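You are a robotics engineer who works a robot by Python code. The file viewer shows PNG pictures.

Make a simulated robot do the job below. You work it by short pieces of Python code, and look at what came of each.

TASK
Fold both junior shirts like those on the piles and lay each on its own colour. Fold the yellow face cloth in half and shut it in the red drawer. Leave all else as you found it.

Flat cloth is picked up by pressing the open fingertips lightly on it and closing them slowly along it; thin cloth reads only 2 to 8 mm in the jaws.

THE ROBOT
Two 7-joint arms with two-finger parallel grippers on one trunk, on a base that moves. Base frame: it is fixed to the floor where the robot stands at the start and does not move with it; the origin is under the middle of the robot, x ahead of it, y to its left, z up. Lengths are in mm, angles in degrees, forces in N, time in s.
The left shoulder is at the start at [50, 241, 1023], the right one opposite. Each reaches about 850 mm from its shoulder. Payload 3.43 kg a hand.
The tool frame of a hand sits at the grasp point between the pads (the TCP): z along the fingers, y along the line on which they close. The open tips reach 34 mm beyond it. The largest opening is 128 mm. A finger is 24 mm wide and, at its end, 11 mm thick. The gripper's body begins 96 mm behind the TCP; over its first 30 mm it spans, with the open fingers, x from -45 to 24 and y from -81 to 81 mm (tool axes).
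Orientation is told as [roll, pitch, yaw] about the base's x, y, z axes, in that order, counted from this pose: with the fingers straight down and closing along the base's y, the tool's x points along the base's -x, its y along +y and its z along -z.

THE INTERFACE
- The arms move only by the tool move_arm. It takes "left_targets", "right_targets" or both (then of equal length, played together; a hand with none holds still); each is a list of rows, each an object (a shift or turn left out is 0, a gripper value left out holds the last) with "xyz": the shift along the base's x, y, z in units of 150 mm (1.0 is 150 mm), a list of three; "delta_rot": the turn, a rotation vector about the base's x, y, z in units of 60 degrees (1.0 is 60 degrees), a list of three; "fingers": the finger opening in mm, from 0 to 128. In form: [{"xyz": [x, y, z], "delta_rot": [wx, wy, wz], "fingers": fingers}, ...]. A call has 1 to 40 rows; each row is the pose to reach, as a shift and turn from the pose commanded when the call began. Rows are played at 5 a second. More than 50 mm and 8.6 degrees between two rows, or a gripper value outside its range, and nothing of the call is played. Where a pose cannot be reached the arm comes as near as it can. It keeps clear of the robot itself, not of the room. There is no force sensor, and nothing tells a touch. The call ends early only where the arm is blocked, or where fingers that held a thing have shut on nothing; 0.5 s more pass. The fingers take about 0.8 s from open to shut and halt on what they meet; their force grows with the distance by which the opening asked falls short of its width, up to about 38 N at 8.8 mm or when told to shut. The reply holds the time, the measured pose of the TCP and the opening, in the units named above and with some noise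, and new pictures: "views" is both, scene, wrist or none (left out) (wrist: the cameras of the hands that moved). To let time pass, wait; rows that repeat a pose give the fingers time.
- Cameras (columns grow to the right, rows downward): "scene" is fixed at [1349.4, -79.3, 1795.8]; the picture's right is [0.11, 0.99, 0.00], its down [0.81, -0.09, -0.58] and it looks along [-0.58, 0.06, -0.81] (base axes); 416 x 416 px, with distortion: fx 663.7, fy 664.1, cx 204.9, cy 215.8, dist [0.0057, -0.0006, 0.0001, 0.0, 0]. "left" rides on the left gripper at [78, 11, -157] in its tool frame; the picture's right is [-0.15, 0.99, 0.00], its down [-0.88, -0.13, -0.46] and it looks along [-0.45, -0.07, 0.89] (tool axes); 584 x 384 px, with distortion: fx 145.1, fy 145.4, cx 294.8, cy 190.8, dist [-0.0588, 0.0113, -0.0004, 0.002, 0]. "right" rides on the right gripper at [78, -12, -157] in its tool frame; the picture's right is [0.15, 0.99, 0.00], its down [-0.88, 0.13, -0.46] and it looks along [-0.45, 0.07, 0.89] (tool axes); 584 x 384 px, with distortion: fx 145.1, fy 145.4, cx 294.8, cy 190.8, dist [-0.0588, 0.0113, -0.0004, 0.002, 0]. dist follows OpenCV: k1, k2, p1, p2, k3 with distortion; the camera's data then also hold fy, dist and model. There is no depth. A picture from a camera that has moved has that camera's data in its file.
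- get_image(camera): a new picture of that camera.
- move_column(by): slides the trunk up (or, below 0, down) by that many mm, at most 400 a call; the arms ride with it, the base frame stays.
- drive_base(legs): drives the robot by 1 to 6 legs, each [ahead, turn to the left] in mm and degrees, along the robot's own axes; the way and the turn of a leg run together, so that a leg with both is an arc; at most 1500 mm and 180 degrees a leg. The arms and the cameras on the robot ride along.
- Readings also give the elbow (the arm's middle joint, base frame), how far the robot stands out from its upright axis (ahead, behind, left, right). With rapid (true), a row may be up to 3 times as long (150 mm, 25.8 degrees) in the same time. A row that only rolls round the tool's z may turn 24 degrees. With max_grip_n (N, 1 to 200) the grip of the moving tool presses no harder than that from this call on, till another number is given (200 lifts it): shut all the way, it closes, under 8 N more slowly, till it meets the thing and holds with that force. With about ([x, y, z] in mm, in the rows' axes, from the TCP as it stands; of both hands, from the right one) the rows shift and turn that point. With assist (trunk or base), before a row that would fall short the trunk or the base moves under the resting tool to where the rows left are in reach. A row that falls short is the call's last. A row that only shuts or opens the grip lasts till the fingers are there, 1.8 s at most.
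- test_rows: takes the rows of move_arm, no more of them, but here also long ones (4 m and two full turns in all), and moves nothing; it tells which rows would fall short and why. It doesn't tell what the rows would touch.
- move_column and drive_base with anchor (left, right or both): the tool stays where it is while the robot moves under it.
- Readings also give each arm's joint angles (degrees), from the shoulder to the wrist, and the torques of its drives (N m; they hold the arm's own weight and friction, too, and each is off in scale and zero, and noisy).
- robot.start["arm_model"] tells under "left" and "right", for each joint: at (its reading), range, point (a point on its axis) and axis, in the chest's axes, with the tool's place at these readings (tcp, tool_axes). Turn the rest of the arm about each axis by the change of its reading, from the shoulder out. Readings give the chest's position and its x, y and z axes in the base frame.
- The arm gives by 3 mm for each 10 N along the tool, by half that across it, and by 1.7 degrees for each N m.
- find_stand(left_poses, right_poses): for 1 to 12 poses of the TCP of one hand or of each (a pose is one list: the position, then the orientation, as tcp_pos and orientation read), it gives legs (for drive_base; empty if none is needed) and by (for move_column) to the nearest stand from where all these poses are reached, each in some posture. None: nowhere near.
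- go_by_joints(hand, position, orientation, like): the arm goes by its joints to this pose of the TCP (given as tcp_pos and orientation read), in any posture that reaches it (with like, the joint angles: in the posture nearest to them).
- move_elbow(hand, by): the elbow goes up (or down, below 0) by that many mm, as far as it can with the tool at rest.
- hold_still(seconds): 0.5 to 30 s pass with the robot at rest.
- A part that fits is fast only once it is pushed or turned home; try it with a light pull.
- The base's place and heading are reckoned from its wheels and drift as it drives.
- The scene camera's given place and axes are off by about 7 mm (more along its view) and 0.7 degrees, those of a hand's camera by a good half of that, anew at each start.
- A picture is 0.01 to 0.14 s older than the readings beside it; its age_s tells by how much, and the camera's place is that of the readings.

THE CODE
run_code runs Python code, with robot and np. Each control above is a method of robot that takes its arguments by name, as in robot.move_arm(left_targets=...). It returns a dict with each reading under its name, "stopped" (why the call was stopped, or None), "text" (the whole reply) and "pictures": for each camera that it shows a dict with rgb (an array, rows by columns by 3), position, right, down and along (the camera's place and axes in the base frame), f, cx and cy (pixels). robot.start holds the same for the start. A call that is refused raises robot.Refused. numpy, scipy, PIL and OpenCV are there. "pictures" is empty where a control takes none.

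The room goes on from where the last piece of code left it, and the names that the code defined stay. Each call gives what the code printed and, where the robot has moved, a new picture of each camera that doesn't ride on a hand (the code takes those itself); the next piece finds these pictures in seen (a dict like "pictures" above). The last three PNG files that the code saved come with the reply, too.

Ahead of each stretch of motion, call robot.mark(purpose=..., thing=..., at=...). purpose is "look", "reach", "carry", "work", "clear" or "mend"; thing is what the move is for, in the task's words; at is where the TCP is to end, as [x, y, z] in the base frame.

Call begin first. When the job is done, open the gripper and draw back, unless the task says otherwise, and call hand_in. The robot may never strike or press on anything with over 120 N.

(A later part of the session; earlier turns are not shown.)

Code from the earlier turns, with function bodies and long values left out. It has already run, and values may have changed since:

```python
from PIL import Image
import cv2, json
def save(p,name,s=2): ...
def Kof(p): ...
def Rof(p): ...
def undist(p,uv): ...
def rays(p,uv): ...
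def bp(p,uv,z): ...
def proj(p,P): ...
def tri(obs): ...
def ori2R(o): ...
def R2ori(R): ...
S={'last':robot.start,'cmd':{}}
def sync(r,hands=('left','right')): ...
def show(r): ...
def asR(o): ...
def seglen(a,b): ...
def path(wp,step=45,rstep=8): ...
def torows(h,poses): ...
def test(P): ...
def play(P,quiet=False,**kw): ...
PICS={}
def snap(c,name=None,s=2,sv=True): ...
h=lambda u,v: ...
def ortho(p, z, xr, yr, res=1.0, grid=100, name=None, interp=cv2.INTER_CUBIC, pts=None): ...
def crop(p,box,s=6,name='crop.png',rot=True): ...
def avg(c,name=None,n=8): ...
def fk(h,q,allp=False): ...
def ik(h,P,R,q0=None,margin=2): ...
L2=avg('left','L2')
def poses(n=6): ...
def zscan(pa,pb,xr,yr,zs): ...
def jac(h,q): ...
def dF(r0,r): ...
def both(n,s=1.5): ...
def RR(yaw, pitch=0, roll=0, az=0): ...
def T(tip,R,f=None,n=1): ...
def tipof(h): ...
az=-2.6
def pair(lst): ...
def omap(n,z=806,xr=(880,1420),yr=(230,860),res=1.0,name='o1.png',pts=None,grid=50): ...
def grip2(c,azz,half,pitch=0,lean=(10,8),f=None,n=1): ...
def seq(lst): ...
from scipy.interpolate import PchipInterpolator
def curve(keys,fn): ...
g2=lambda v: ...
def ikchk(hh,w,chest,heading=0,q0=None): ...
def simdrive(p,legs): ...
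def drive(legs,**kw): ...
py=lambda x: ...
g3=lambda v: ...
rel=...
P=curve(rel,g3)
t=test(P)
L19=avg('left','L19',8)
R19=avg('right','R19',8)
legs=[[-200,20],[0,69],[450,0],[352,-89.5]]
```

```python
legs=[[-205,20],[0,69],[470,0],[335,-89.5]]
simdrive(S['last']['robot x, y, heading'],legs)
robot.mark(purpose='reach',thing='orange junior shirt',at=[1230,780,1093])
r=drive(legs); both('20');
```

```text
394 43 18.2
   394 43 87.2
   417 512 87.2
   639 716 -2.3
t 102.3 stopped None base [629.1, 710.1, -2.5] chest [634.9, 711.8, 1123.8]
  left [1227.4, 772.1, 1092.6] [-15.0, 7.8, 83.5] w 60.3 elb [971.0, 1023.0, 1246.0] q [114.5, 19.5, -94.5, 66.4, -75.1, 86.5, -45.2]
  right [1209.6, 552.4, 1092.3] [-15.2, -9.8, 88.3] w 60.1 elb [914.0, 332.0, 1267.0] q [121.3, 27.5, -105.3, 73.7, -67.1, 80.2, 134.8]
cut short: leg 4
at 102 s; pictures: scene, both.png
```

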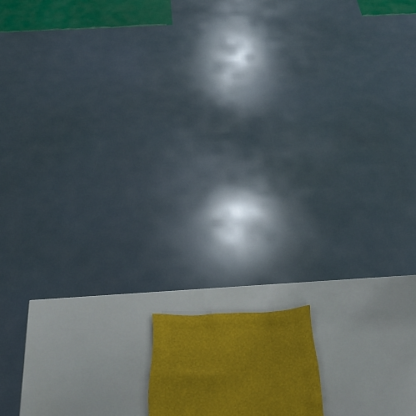

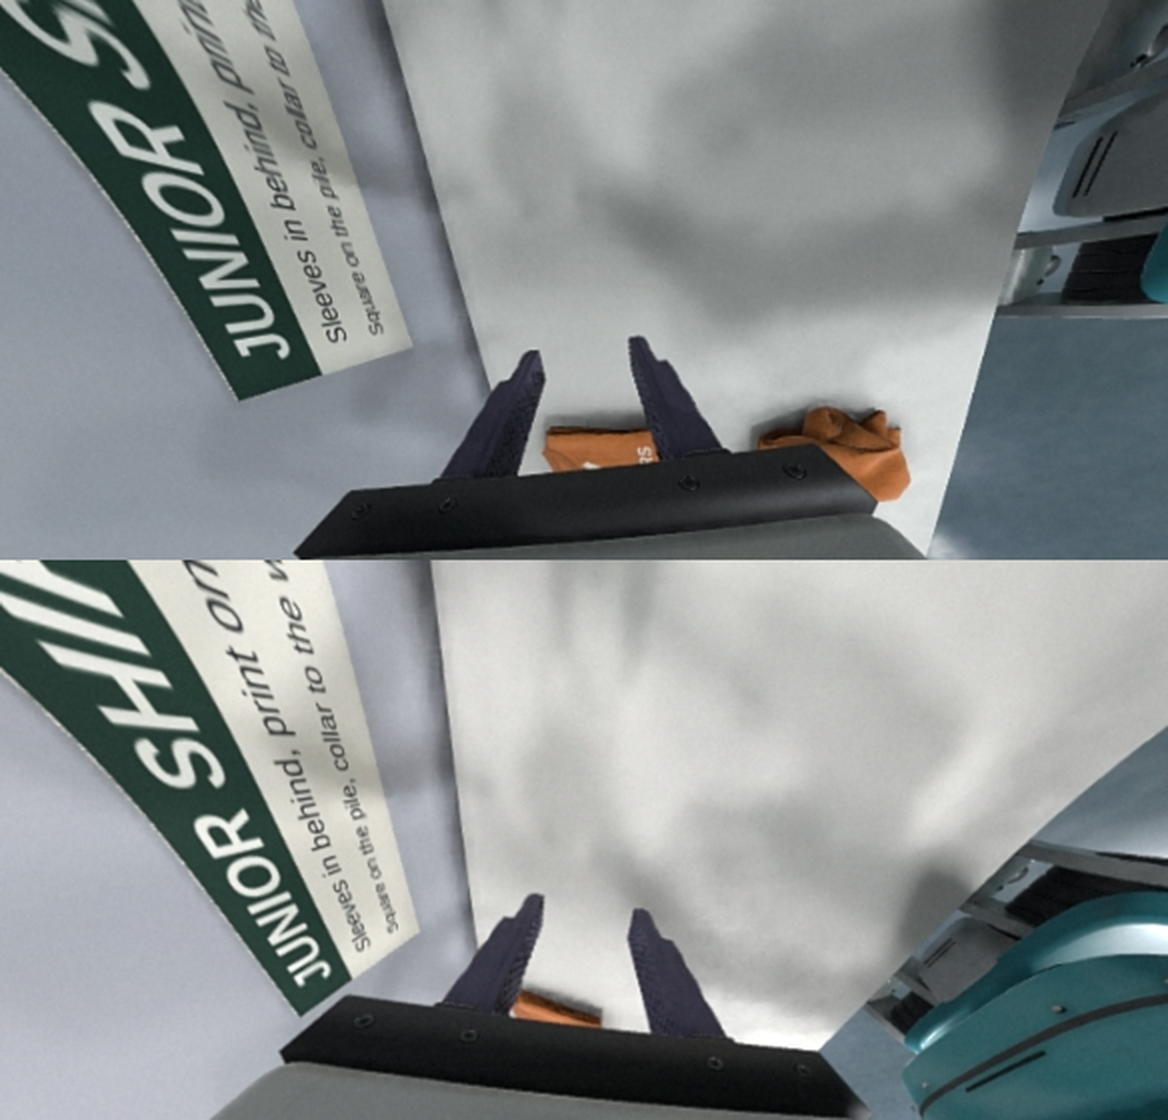

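```python
P=path({'left':[T([1025,1150,960],RR(90,0,0,az),50)],'right':[T([1030,880,990],RR(90,0,28,az),50)]})
t=test(P)
if 'every row' in t['text']:
    robot.mark(purpose='reach',thing='orange junior shirt',at=list(P['left'][-1][0]))
    r=play(P); both('21')
    L21=avg('left','L21',8);R21=avg('right','R21',8)
    ortho(L21,835,(860,1160),(900,1220),0.3,grid=50,name='o1.png')
```

```text
10 rows: every row is in reach
t 104.9 stopped None base [629.2, 710.0, -2.5] chest [635.0, 711.6, 1124.2]
  left [1024.5, 1149.9, 993.6] [-0.1, 0.1, 87.2] w 51.3 elb [756.0, 1255.0, 1143.0] q [114.8, 84.4, -97.0, 106.1, -82.6, 106.1, -67.6]
  right [1029.4, 864.2, 1020.1] [0.0, -28.2, 87.5] w 51.0 elb [959.0, 460.0, 1249.0] q [114.3, 2.9, -97.9, 89.1, -61.7, 56.4, 171.9]
at 105 s; pictures: scene, both.png, o1.png
```

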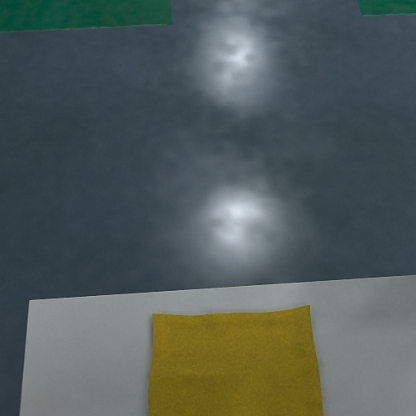

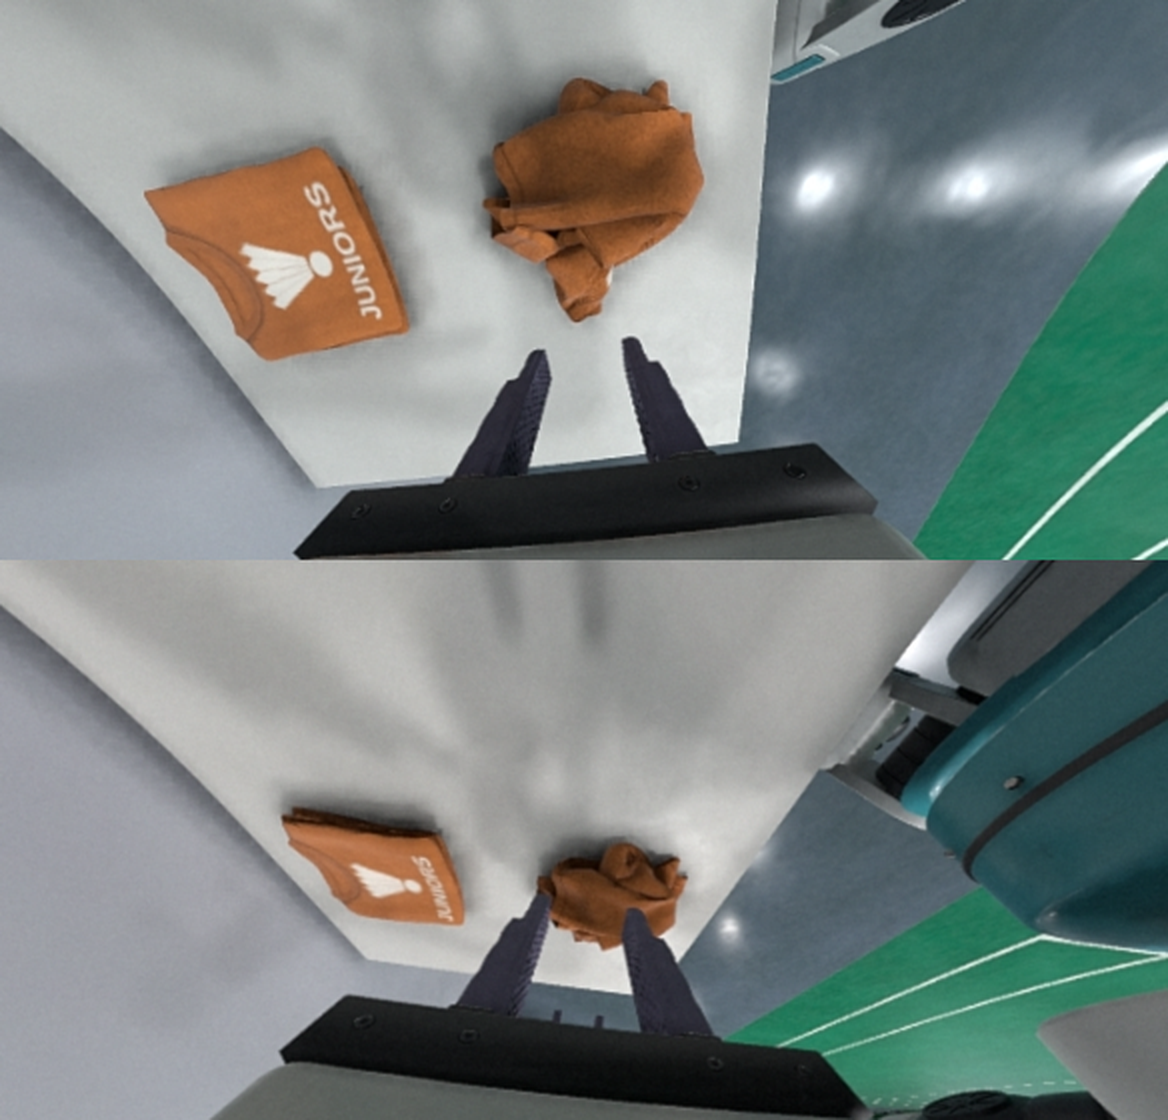

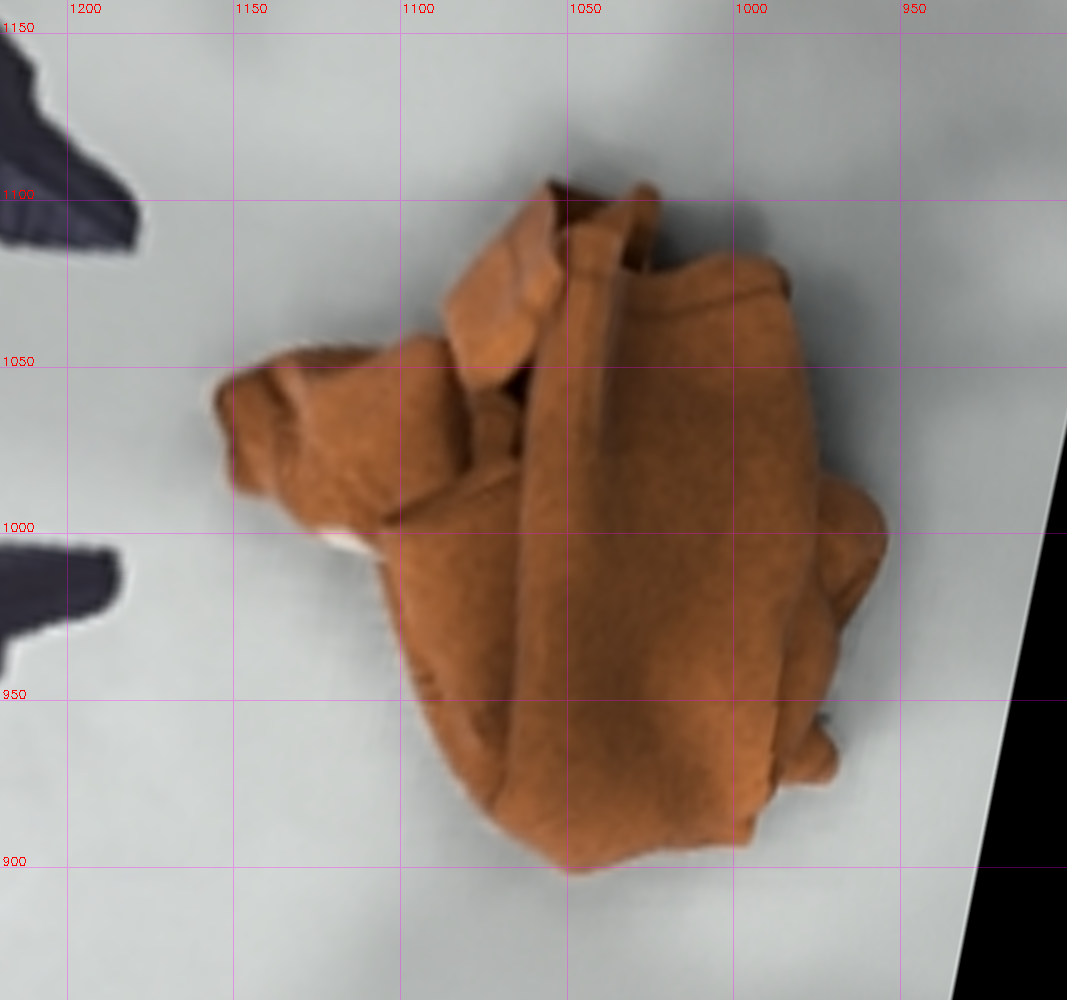

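```python
crop(R21,(260,132,355,202),11,'c1.png',rot=False)
crop(PICS['L12'],(80,155,185,255),10,'c2.png',rot=False)
crop(L21,(230,30,365,170),7,'c3.png',rot=False)
```

```text
at 105 s; pictures: c1.png, c2.png, c3.png
```

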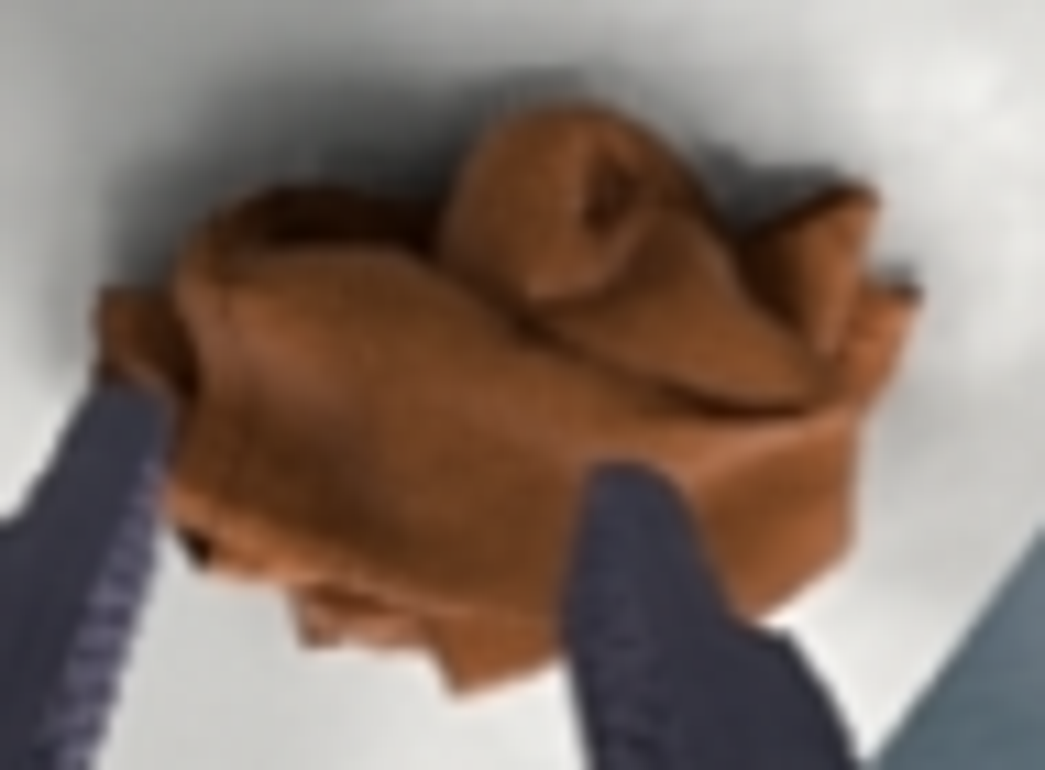

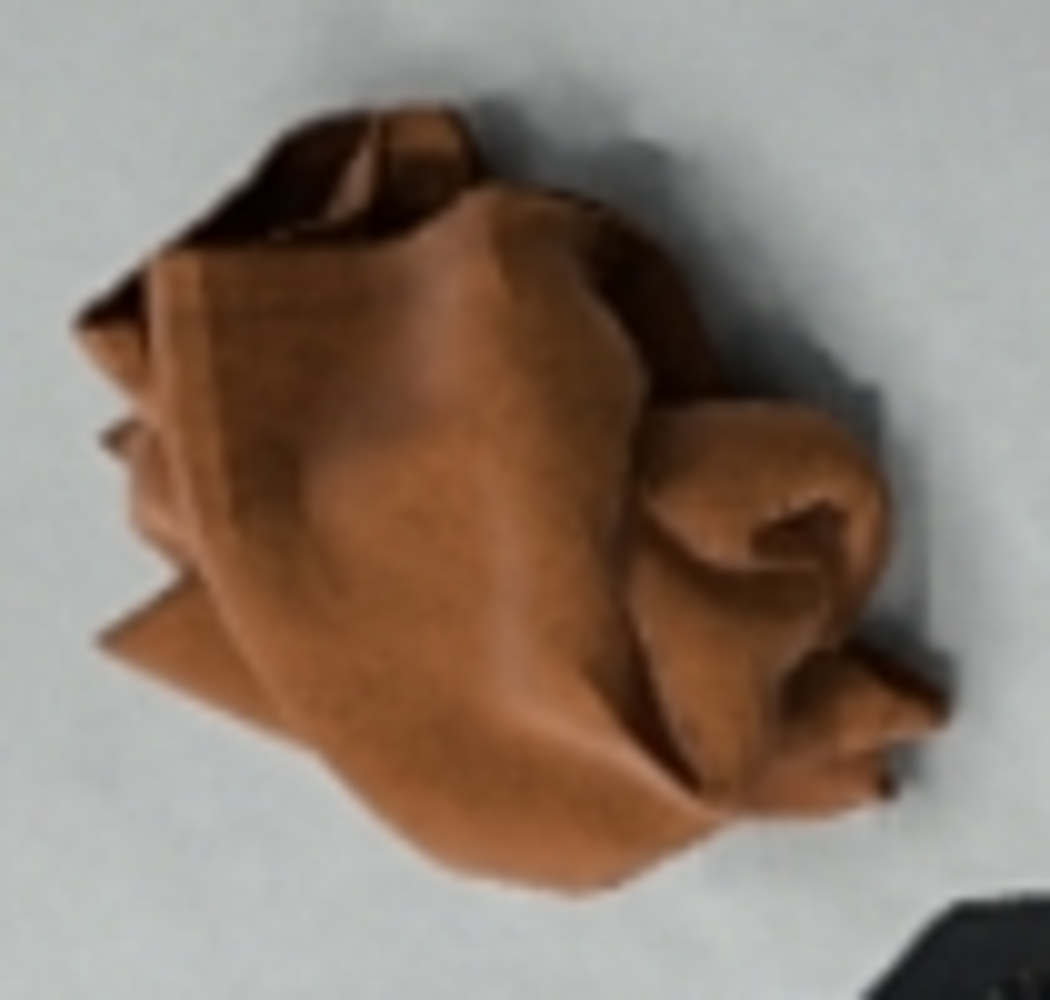

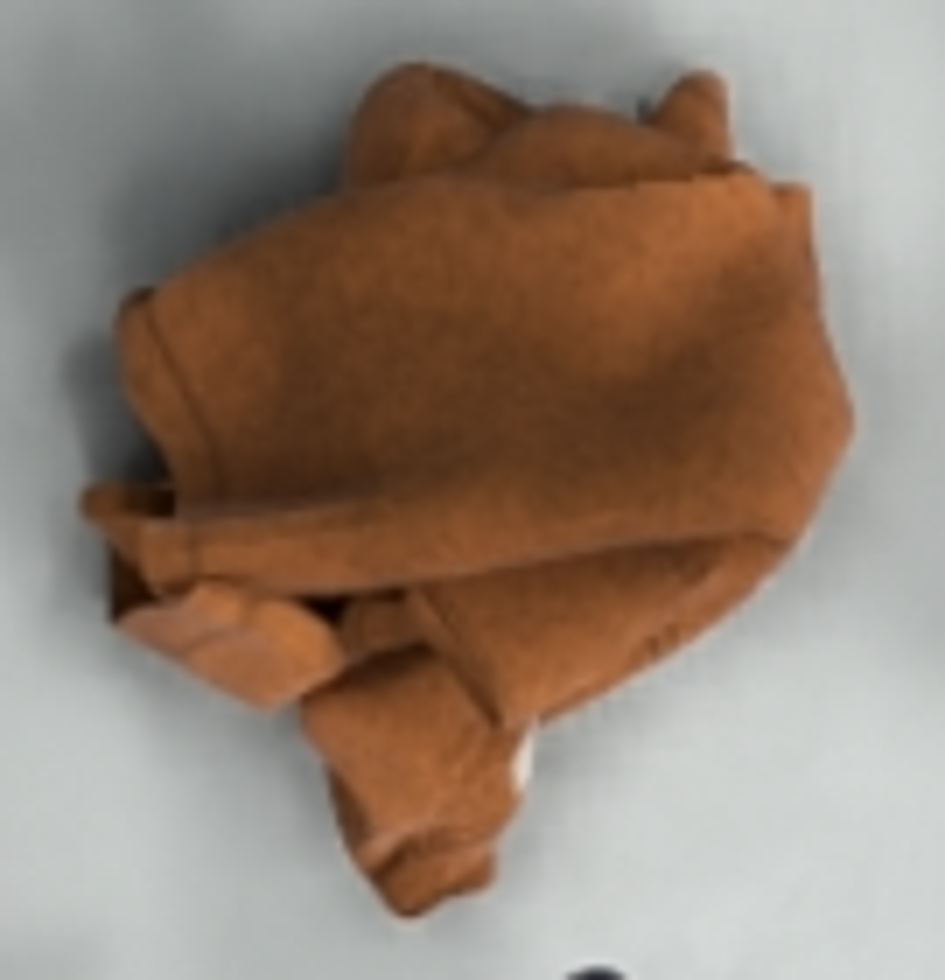

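```python
cL=lambda u,v:(230+u/7-0.5,30+v/7-0.5); cR=lambda u,v:(260+u/11-0.5,132+v/11-0.5); c12=lambda u,v:(80+u/10-0.5,155+v/10-0.5)
print('corner',tri([(L21,cL(503,727)),(R21,cR(455,697))]),tri([(L21,cL(503,727)),(PICS['L12'],c12(95,642))]))
print('near apex',tri([(L21,cL(853,415)),(R21,cR(853,545))]))
print('hem bump',tri([(L21,cL(120,320)),(R21,cR(180,275))]))
print('low corner',tri([(L21,cL(808,187)),(R21,cR(920,290))]))
print('collar',tri([(L21,cL(405,915)),(R21,cR(305,645))]))
ortho(L21,865,(860,1160),(900,1220),0.3,grid=25,name='o1.png')
crop(L2,(305,0,375,85),12,'c1.png')
```

```text
corner (array([1001.2, 1101.8,  870.1]), [array([ 0.9, -0.3]), array([-0.5, -0. ])]) (array([1002.8, 1101. ,  878.9]), [array([ 0.1, -0. ]), array([-0.1, -0.1])])
near apex (array([ 900. , 1046.4,  844.1]), [array([ 0.7, -0.2]), array([-0.4, -0.1])])
hem bump (array([1081.3,  987.5,  833.2]), [array([-0.1,  0. ]), array([ 0.1, -0. ])])
low corner (array([897.2, 988.2, 807.1]), [array([ 0.3, -0.1]), array([-0.2, -0.1])])
collar (array([1044.7, 1159. ,  817.7]), [array([-0.3,  0.1]), array([ 0.2, -0. ])])
at 105 s; pictures: o1.png, c1.png
```

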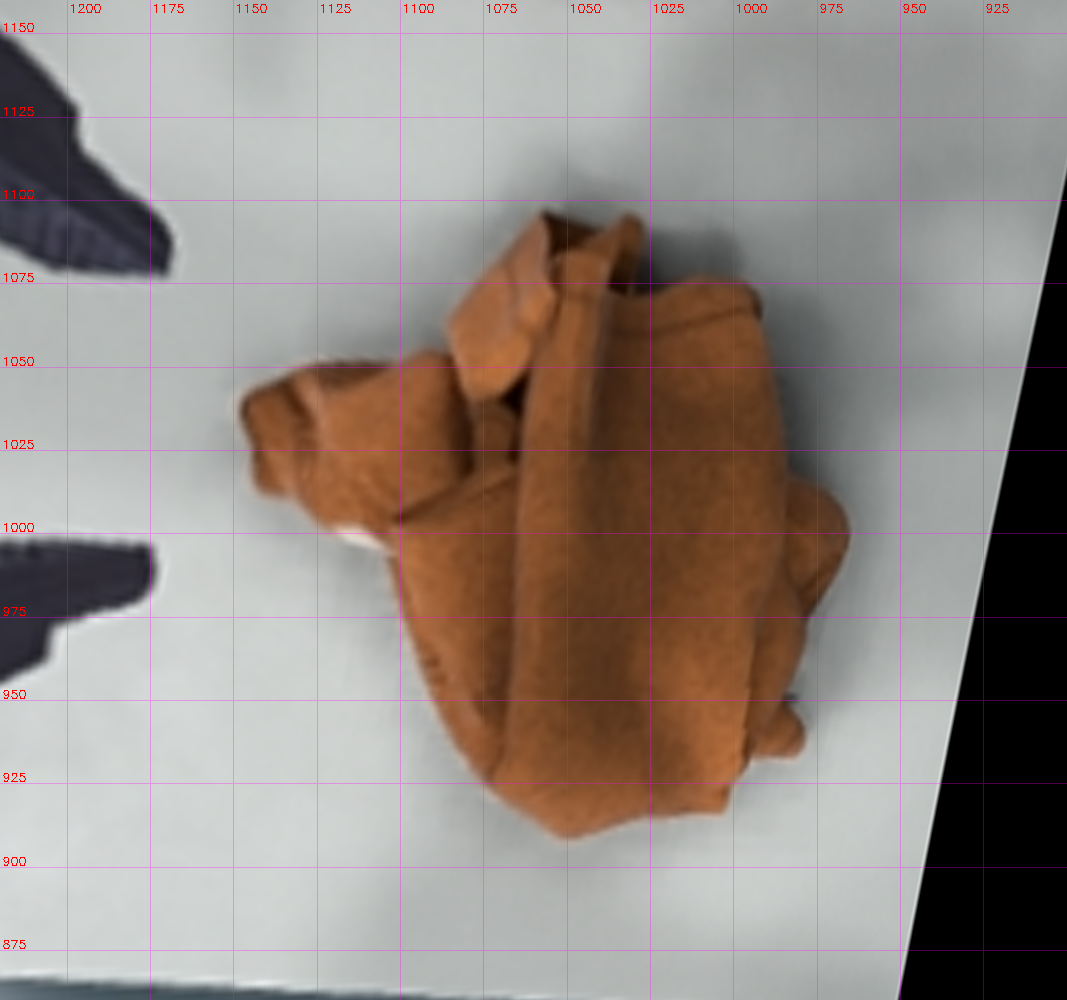

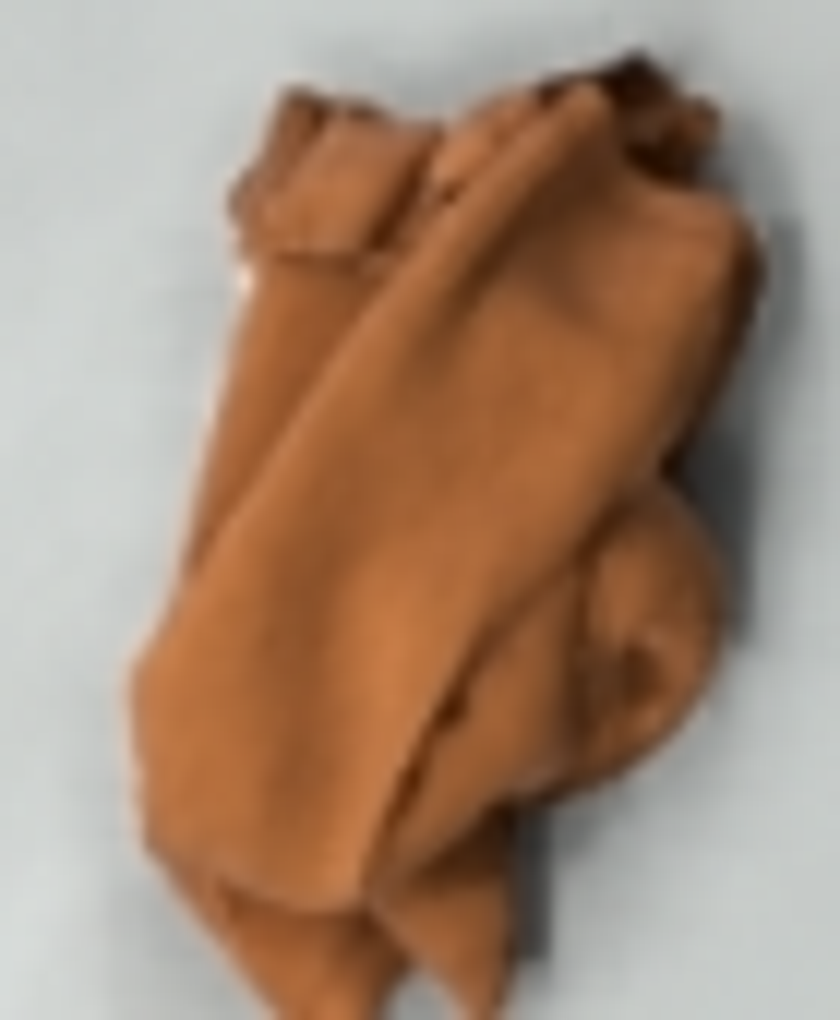

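```python
def line3(pa,a1,a2,pb,b1,b2):
    n=np.cross(*rays(pb,[b1,b2])); o=np.array(pb['position'])
    out=[]
    for d in rays(pa,[a1,a2]):
        t=n@(o-pa['position'])/(n@d); out.append(pa['position']+t*d)
    return np.array(out)
print(line3(L21,cL(503,727),cL(410,595),PICS['L12'],c12(95,642),c12(195,572)))
print(line3(L21,cL(503,727),cL(680,625),PICS['L12'],c12(95,642),c12(320,750)))
print(line3(L21,cL(503,727),cL(680,625),R21,cR(455,697),cR(560,662)))
print(line3(L21,cL(503,727),cL(410,595),R21,cR(455,697),cR(420,610)))
print('ridge',tri([(L21,cL(160,545)),(PICS['L12'],c12(160,255))]))
def Raim(azim,tilt,spin):
    # fingers point down, tilted by 'tilt' towards azimuth; spin 90: closing in the vertical plane, camera on the right side
    return RR(spin,-tilt,0,azim)
for azim in (-40,-55,-70):
  for tilt in (45,60):
    for spin in (90,-90):
        w=T([998,1085,862],Raim(azim,tilt,spin)); q,e=ikchk('left',w,S['last']['chest position'],-2.5); print(azim,tilt,spin,q.round(),round(e,1))
```

```text
[[1003.  1101.2  877.7]
 [1020.3 1066.7  862.2]]
[[1003.  1101.   879.2]
 [ 953.1 1087.   859.9]]
[[1002.9 1101.8  871.8]
 [ 952.  1087.2  853.8]]
[[1002.6 1102.8  861.1]
 [1020.9 1066.3  848.1]]
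ridge (array([1081. , 1043.3,  867.1]), [array([-1.5,  0.5]), array([1.1, 1. ])])
-40 45 90 [ 127.  132. -122.  127.  -82.   66. -131.] 0.0
-40 45 -90 [ 108.  126. -114.  127.  -74.   53.   45.] 0.0
-40 60 90 [ 134.  145. -126.  121.  -74.   66. -149.] 0.0
-40 60 -90 [ 100.  128. -120.  121.  -45.   40.   11.] 0.0
-55 45 90 [ 132.  125. -126.  116.  -73.   75. -147.] 0.0
-55 45 -90 [ 104.  117. -112.  116.  -60.   59.   25.] 0.0
-55 60 90 [ 146.  139. -130.  109.  -70.   83. -159.] 0.0
-55 60 -90 [ 105.  119. -122.  109.  -40.   56.    1.] 0.0
-70 45 90 [ 134.  115. -131.  106.  -64.   80. -163.] 0.0
-70 45 -90 [ 104.  108. -113.  106.  -52.   69.   10.] 0.0
-70 60 90 [ 155.  130. -139.   96.  -65.   94. -168.] 0.0
-70 60 -90 [ 104.  107. -123.   96.  -32.   69.  -10.] 0.0
at 105 s; pictures: none, as the robot has not moved
```

```python
Rg=Raim(-70,58,-90); d=Rg[:,2]; tipg=np.array([1000,1077,860.])
P=path({'left':[T(tipg-62*d,Rg,42)]})
t=test(P)
if 'every row' in t['text']:
    robot.mark(purpose='reach',thing='orange junior shirt: a free corner',at=list(tipg-34*d))
    r=play(P); both('22')
```

```text
16 rows: every row is in reach
t 108.6 stopped None base [629.2, 710.1, -2.5] chest [635.0, 711.7, 1124.6]
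  left [972.6, 1153.8, 910.9] [58.0, -0.1, -160.0] w 42.2 elb [623.0, 1251.0, 1090.0] q [106.7, 110.6, -115.9, 92.0, -37.2, 79.9, -5.4]
  right [1029.6, 864.0, 1020.0] [0.0, -28.2, 87.6] w 51.0 elb [957.0, 461.0, 1254.0] q [115.1, 2.8, -99.0, 89.1, -60.4, 55.5, 171.3]
at 109 s; pictures: scene, both.png
```

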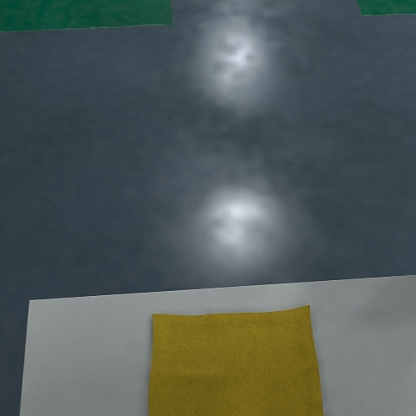

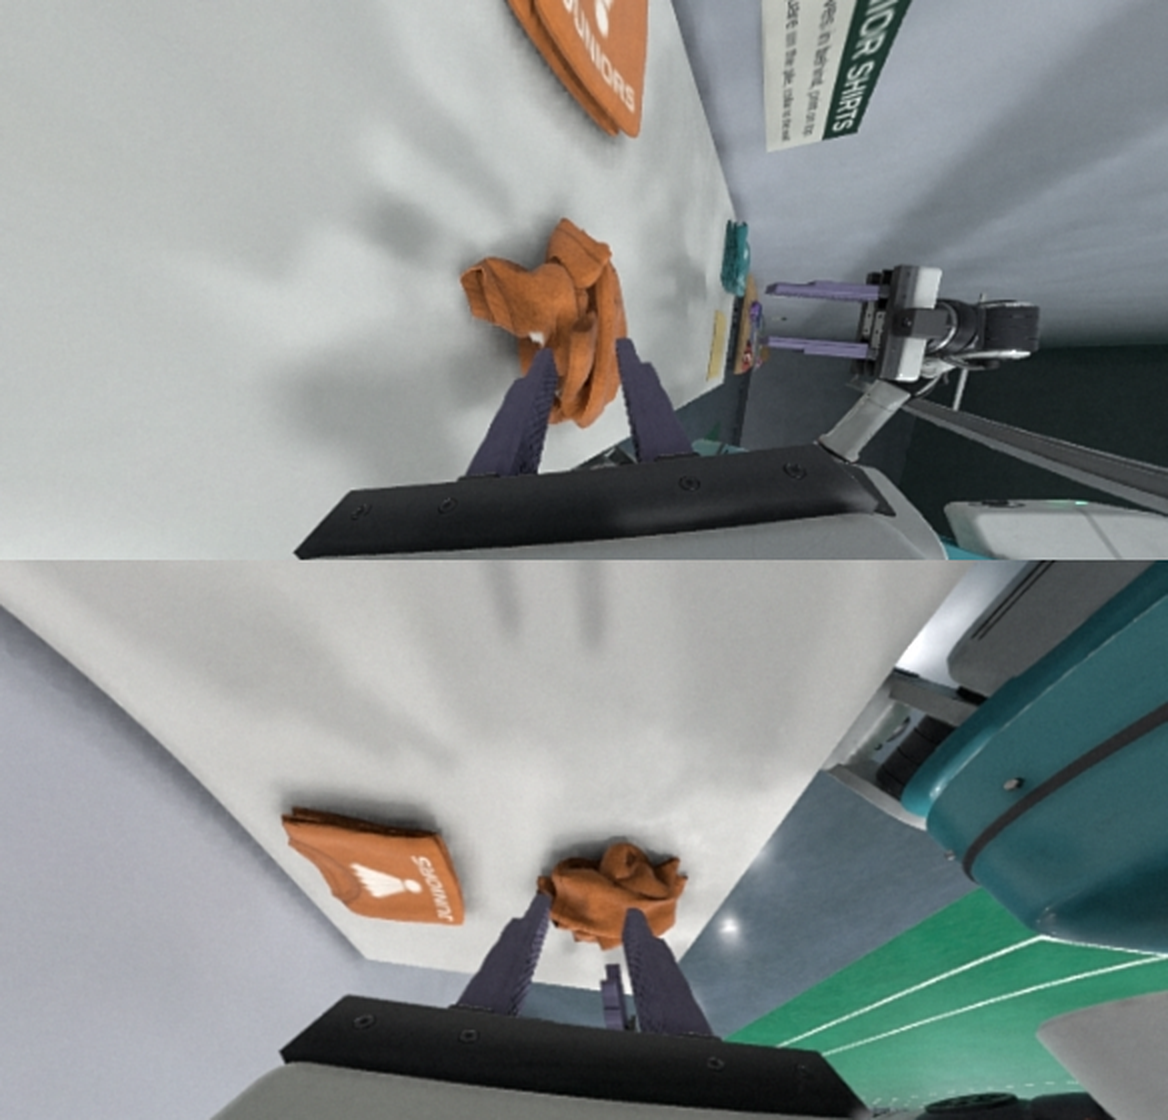

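```python
L22=avg('left','L22',8)
def cropm(p,box,s,name,pts=()):
    im=Image.fromarray(np.asarray(p['rgb']).astype(np.uint8)).crop(box); im=np.array(im.resize((im.width*s,im.height*s),Image.BICUBIC))
    for i,q in enumerate(pts):
        u=proj(p,q)[0]; cv2.circle(im,(int((u[0]+.5-box[0])*s),int((u[1]+.5-box[1])*s)),4,[(0,0,255),(0,255,0),(255,0,255),(0,255,255),(255,255,0)][i%5],-1)
    Image.fromarray(im).save(name)
cropm(L22,(225,100,335,225),8,'c1.png',[[1002,1102,873],[1020,1067,858],[952,1087,855],tipg])
```

```text
at 109 s; pictures: c1.png
```

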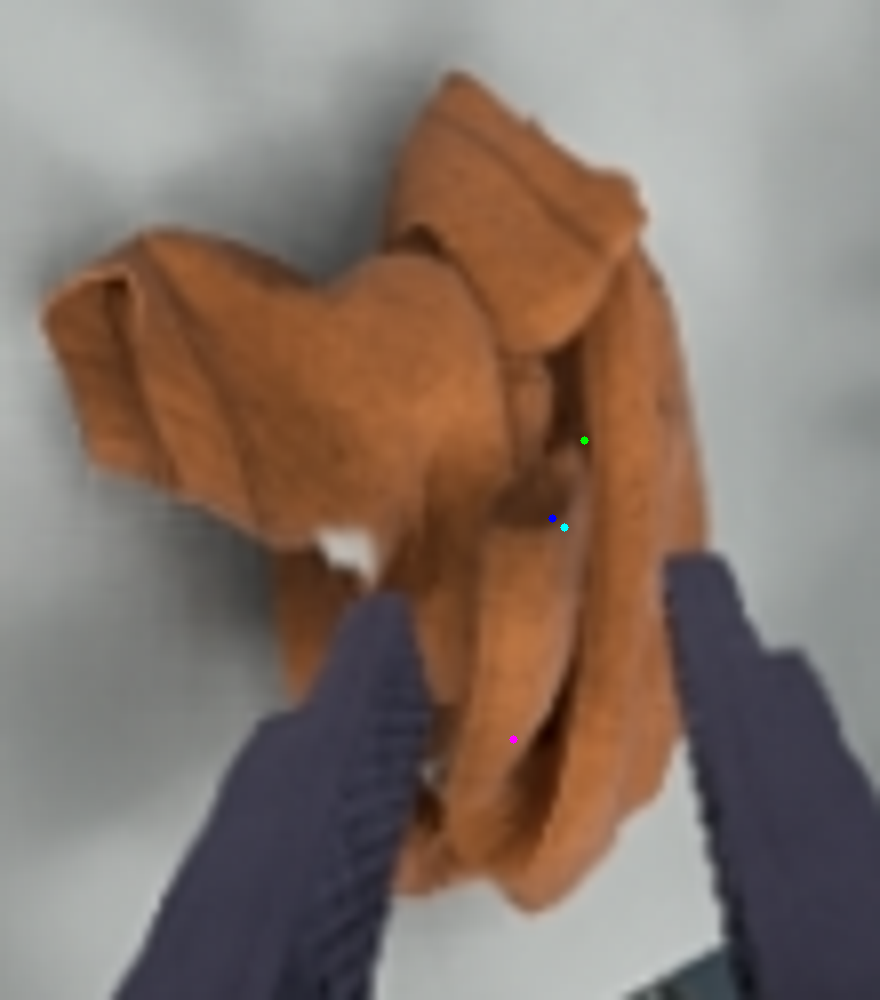

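```python
nrm=Rg[:,1]*np.sign(Rg[2,1]); tipg2=tipg-4*nrm+np.array([-3,0,0])
P=path({'left':[T(tipg2-25*d,Rg,42,2),T(tipg2,Rg,42,2),T(tipg2,Rg,0,3)]})
robot.mark(purpose='reach',thing='orange junior shirt: a free corner',at=list(tipg2-34*d))
r=play(P); both('23'); crop(PICS['L23'],(225,100,365,240),7,'c1.png',rot=False)
```

```text
t 120.7 stopped None base [629.2, 710.1, -2.5] chest [635.0, 711.8, 1124.5]
  left [986.3, 1105.9, 874.7] [58.0, 0.0, -160.2] w 5.9 elb [636.0, 1254.0, 1094.0] q [104.9, 107.7, -123.0, 98.6, -35.7, 67.7, -7.5]
  right [1029.5, 864.1, 1020.1] [0.0, -28.2, 87.6] w 51.0 elb [957.0, 461.0, 1254.0] q [115.2, 2.8, -99.0, 89.1, -60.4, 55.5, 171.3]
at 121 s; pictures: scene, both.png, c1.png
```

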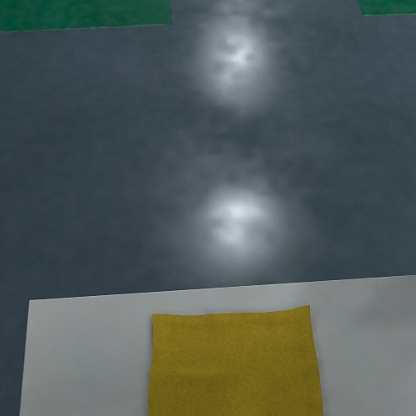

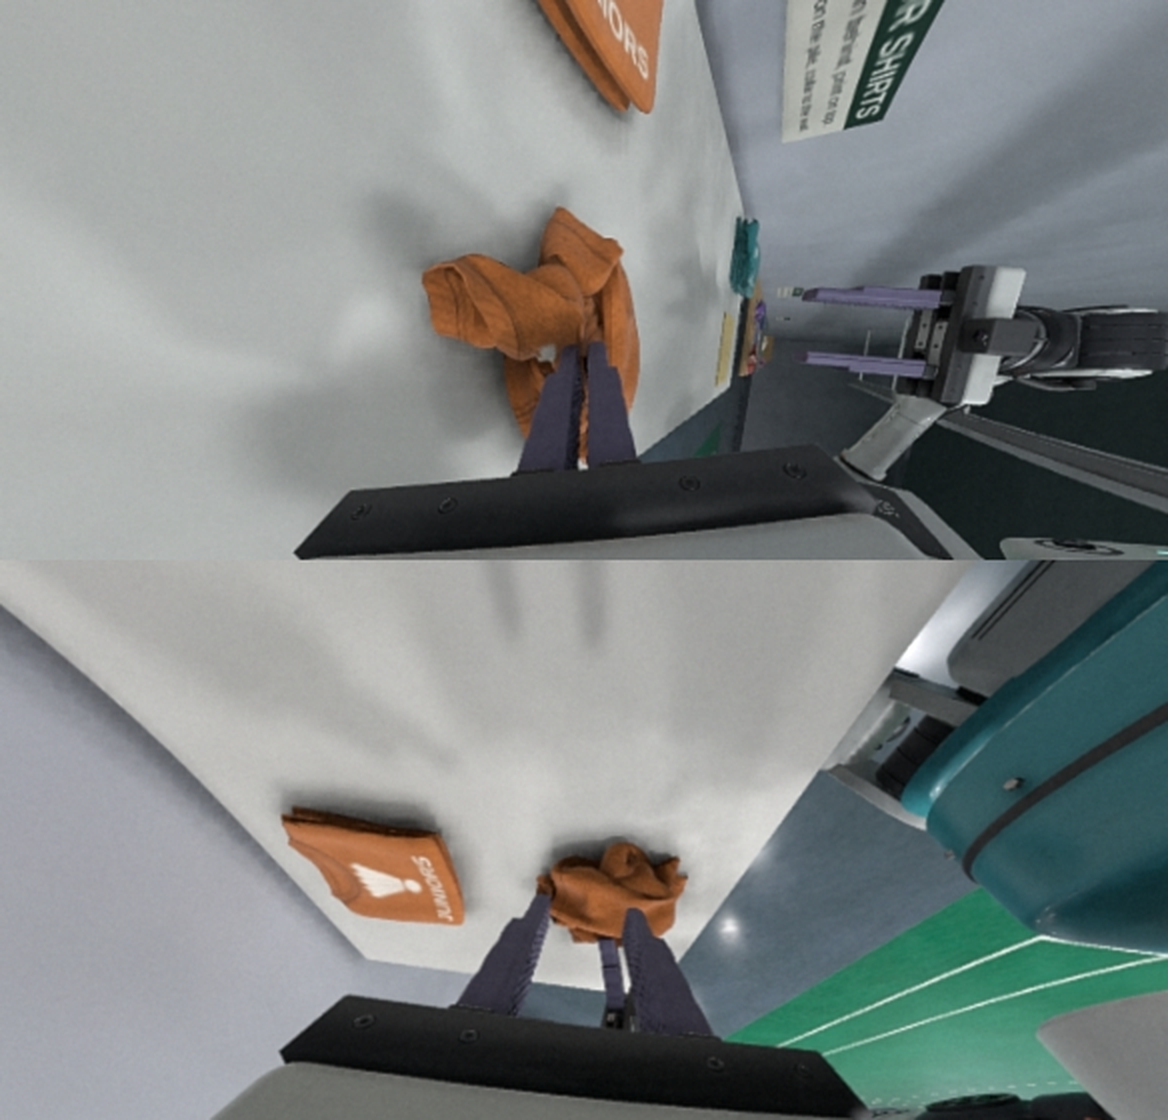

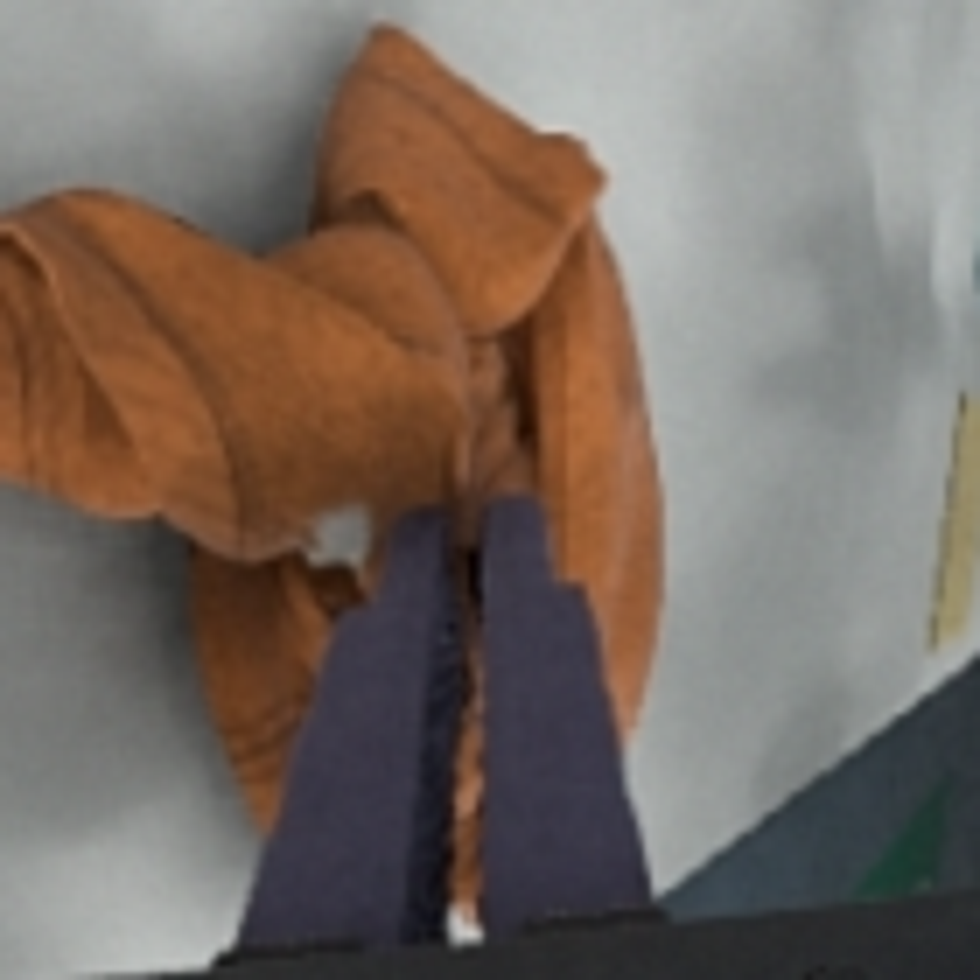

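```python
def gaim(hh): return lambda v:{hh:T(v[:3],Raim(v[3],v[4],v[5]),v[6])}
def merge(*fs): 
    def f(v):
        o={}
        for i,g in enumerate(fs): o.update(g(v[7*i:7*i+7]))
        return o
    return f
gLR=merge(gaim('left'),gaim('right'))
tr=tipof('right'); print(tr,np.abs(Raim(87.4,28,0)-S['cmd']['right'][1]).max())
keys=[(0,[*tipg2,-70,58,-90,0, *tr,87.4,28,0,50]),
      (5,[1005,1060,1020,-66,62,-90,0, 1050,760,1030,82,40,35,50]),
      (13,[1070,950,1270,-55,78,-90,0, 1075,650,1100,74,65,115,50]),
      (20,[1120,860,1400,-45,88,-90,0, 1080,620,1130,70,82,180,50])]
P=curve(keys,gLR); t=test(P)
```

```text
[1030.  880.  990.] 4.85722573273506e-16
34 rows: every row is in reach
at 121 s; pictures: scene
```

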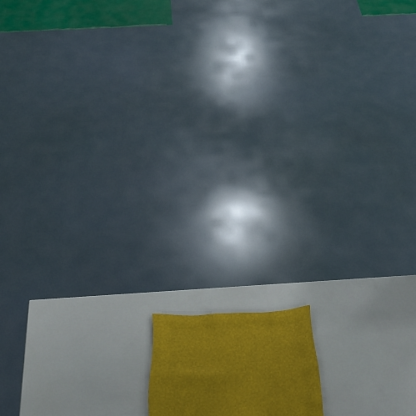

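```python
def curve(keys,fn,step=46,rstep=8.0):
    ts=[k[0] for k in keys]; V=np.array([k[1] for k in keys],float)
    I=PchipInterpolator(ts,V,axis=0); N=int(ts[-1])*10
    tt=np.linspace(0,ts[-1],N+1); W=[fn(I(t)) for t in tt]
    cost=[0]
    for a,b in zip(W[:-1],W[1:]):
        c_=0.1
        for hh in a:
            dd,an=seglen(a[hh],b[hh]); c_=max(c_,dd/step,an/rstep)
        cost.append(cost[-1]+c_)
    n=int(np.ceil(cost[-1]-1e-6))
    tq=np.interp(np.linspace(0,cost[-1],n+1)[1:],cost,tt)
    return path(seq([fn(I(t)) for t in tq]),step=49.5,rstep=8.55)
P=curve(keys,gLR); t=test(P)
if 'every row' in t['text']:
    robot.mark(purpose='work',thing='orange junior shirt: lift it to shake it out',at=list(P['left'][-1][0]))
    r=play(P); snap('left','L24');snap('right','R24')
```

```text
24 rows: every row is in reach
t 126.1 stopped None base [629.2, 710.1, -2.5] chest [635.0, 712.0, 1123.7]
  left [1096.4, 883.8, 1401.4] [88.2, 0.0, -134.9] w 4.6 elb [803.0, 1231.0, 1204.0] q [127.6, 69.9, -73.8, 110.2, -73.0, 44.5, 105.5]
  right [1068.2, 588.7, 1134.8] [-0.4, 81.7, -110.6] w 51.0 elb [774.0, 178.0, 1078.0] q [61.4, 69.9, -47.9, 121.8, -46.0, 35.1, -42.2]
at 128 s; pictures: scene, L24.png, R24.png
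```

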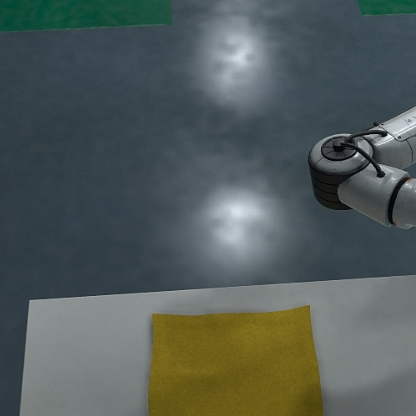

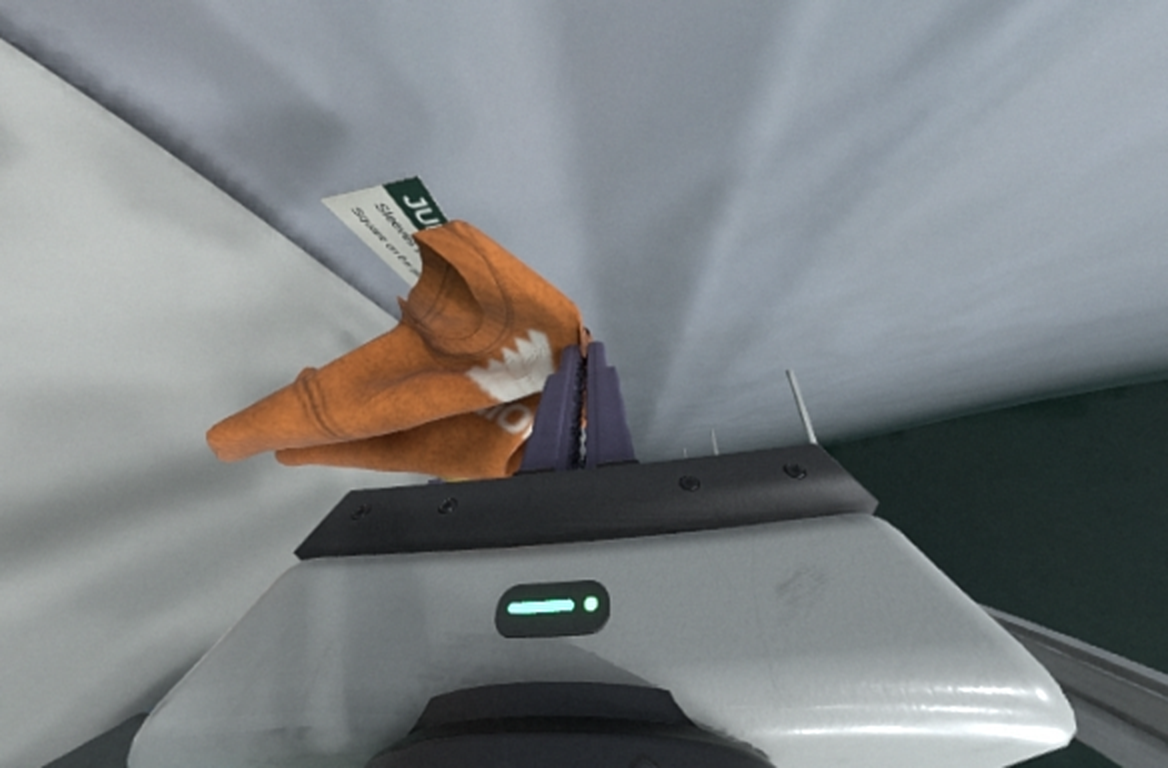

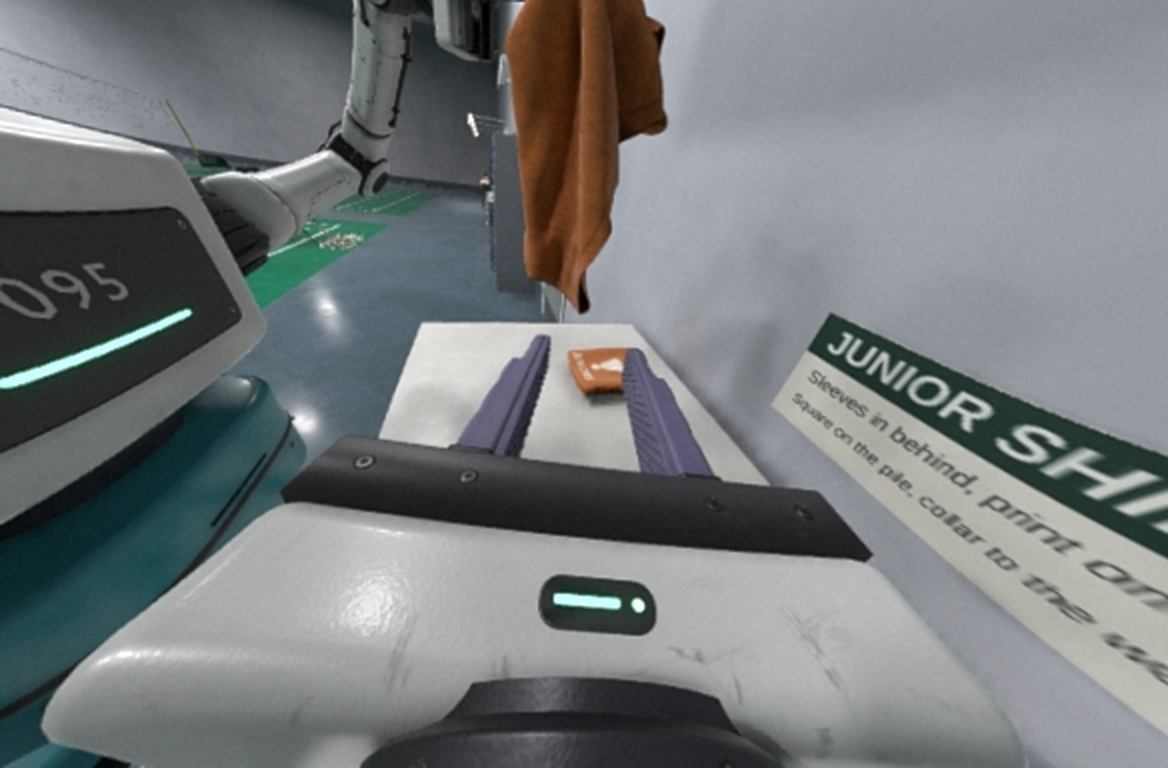

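```python
L24=avg('left','L24',8);R24=avg('right','R24',8)
def cropg(p,box,s,name,gamma=0.7,pts=()):
    q=dict(p); q['rgb']=(255*(np.asarray(p['rgb'])/255.)**gamma).astype(np.uint8); cropm(q,box,s,name,pts)
cropg(R24,(235,0,355,170),6,'c1.png'); cropg(L24,(95,100,320,250),5,'c2.png',0.9)
print(tri([(R24,h(585,312)),(L24,h(278,457))]),tri([(R24,h(585,312)),(L24,h(213,445))]))
print(tri([(R24,h(527,275)),(L24,h(278,457))]))
```

```text
(array([1108.4,  801.9, 1081.2]), [array([-12.2,   2. ]), array([ 10.8, -14.7])]) (array([1120.6,  841.7, 1064.2]), [array([-12. ,   1.7]), array([ 15.6, -17.6])])
(array([1071.5,  843.5, 1120.5]), [array([ 0.6, -0.1]), array([-0.4,  0.9])])
at 128 s; pictures: c1.png, c2.png
```

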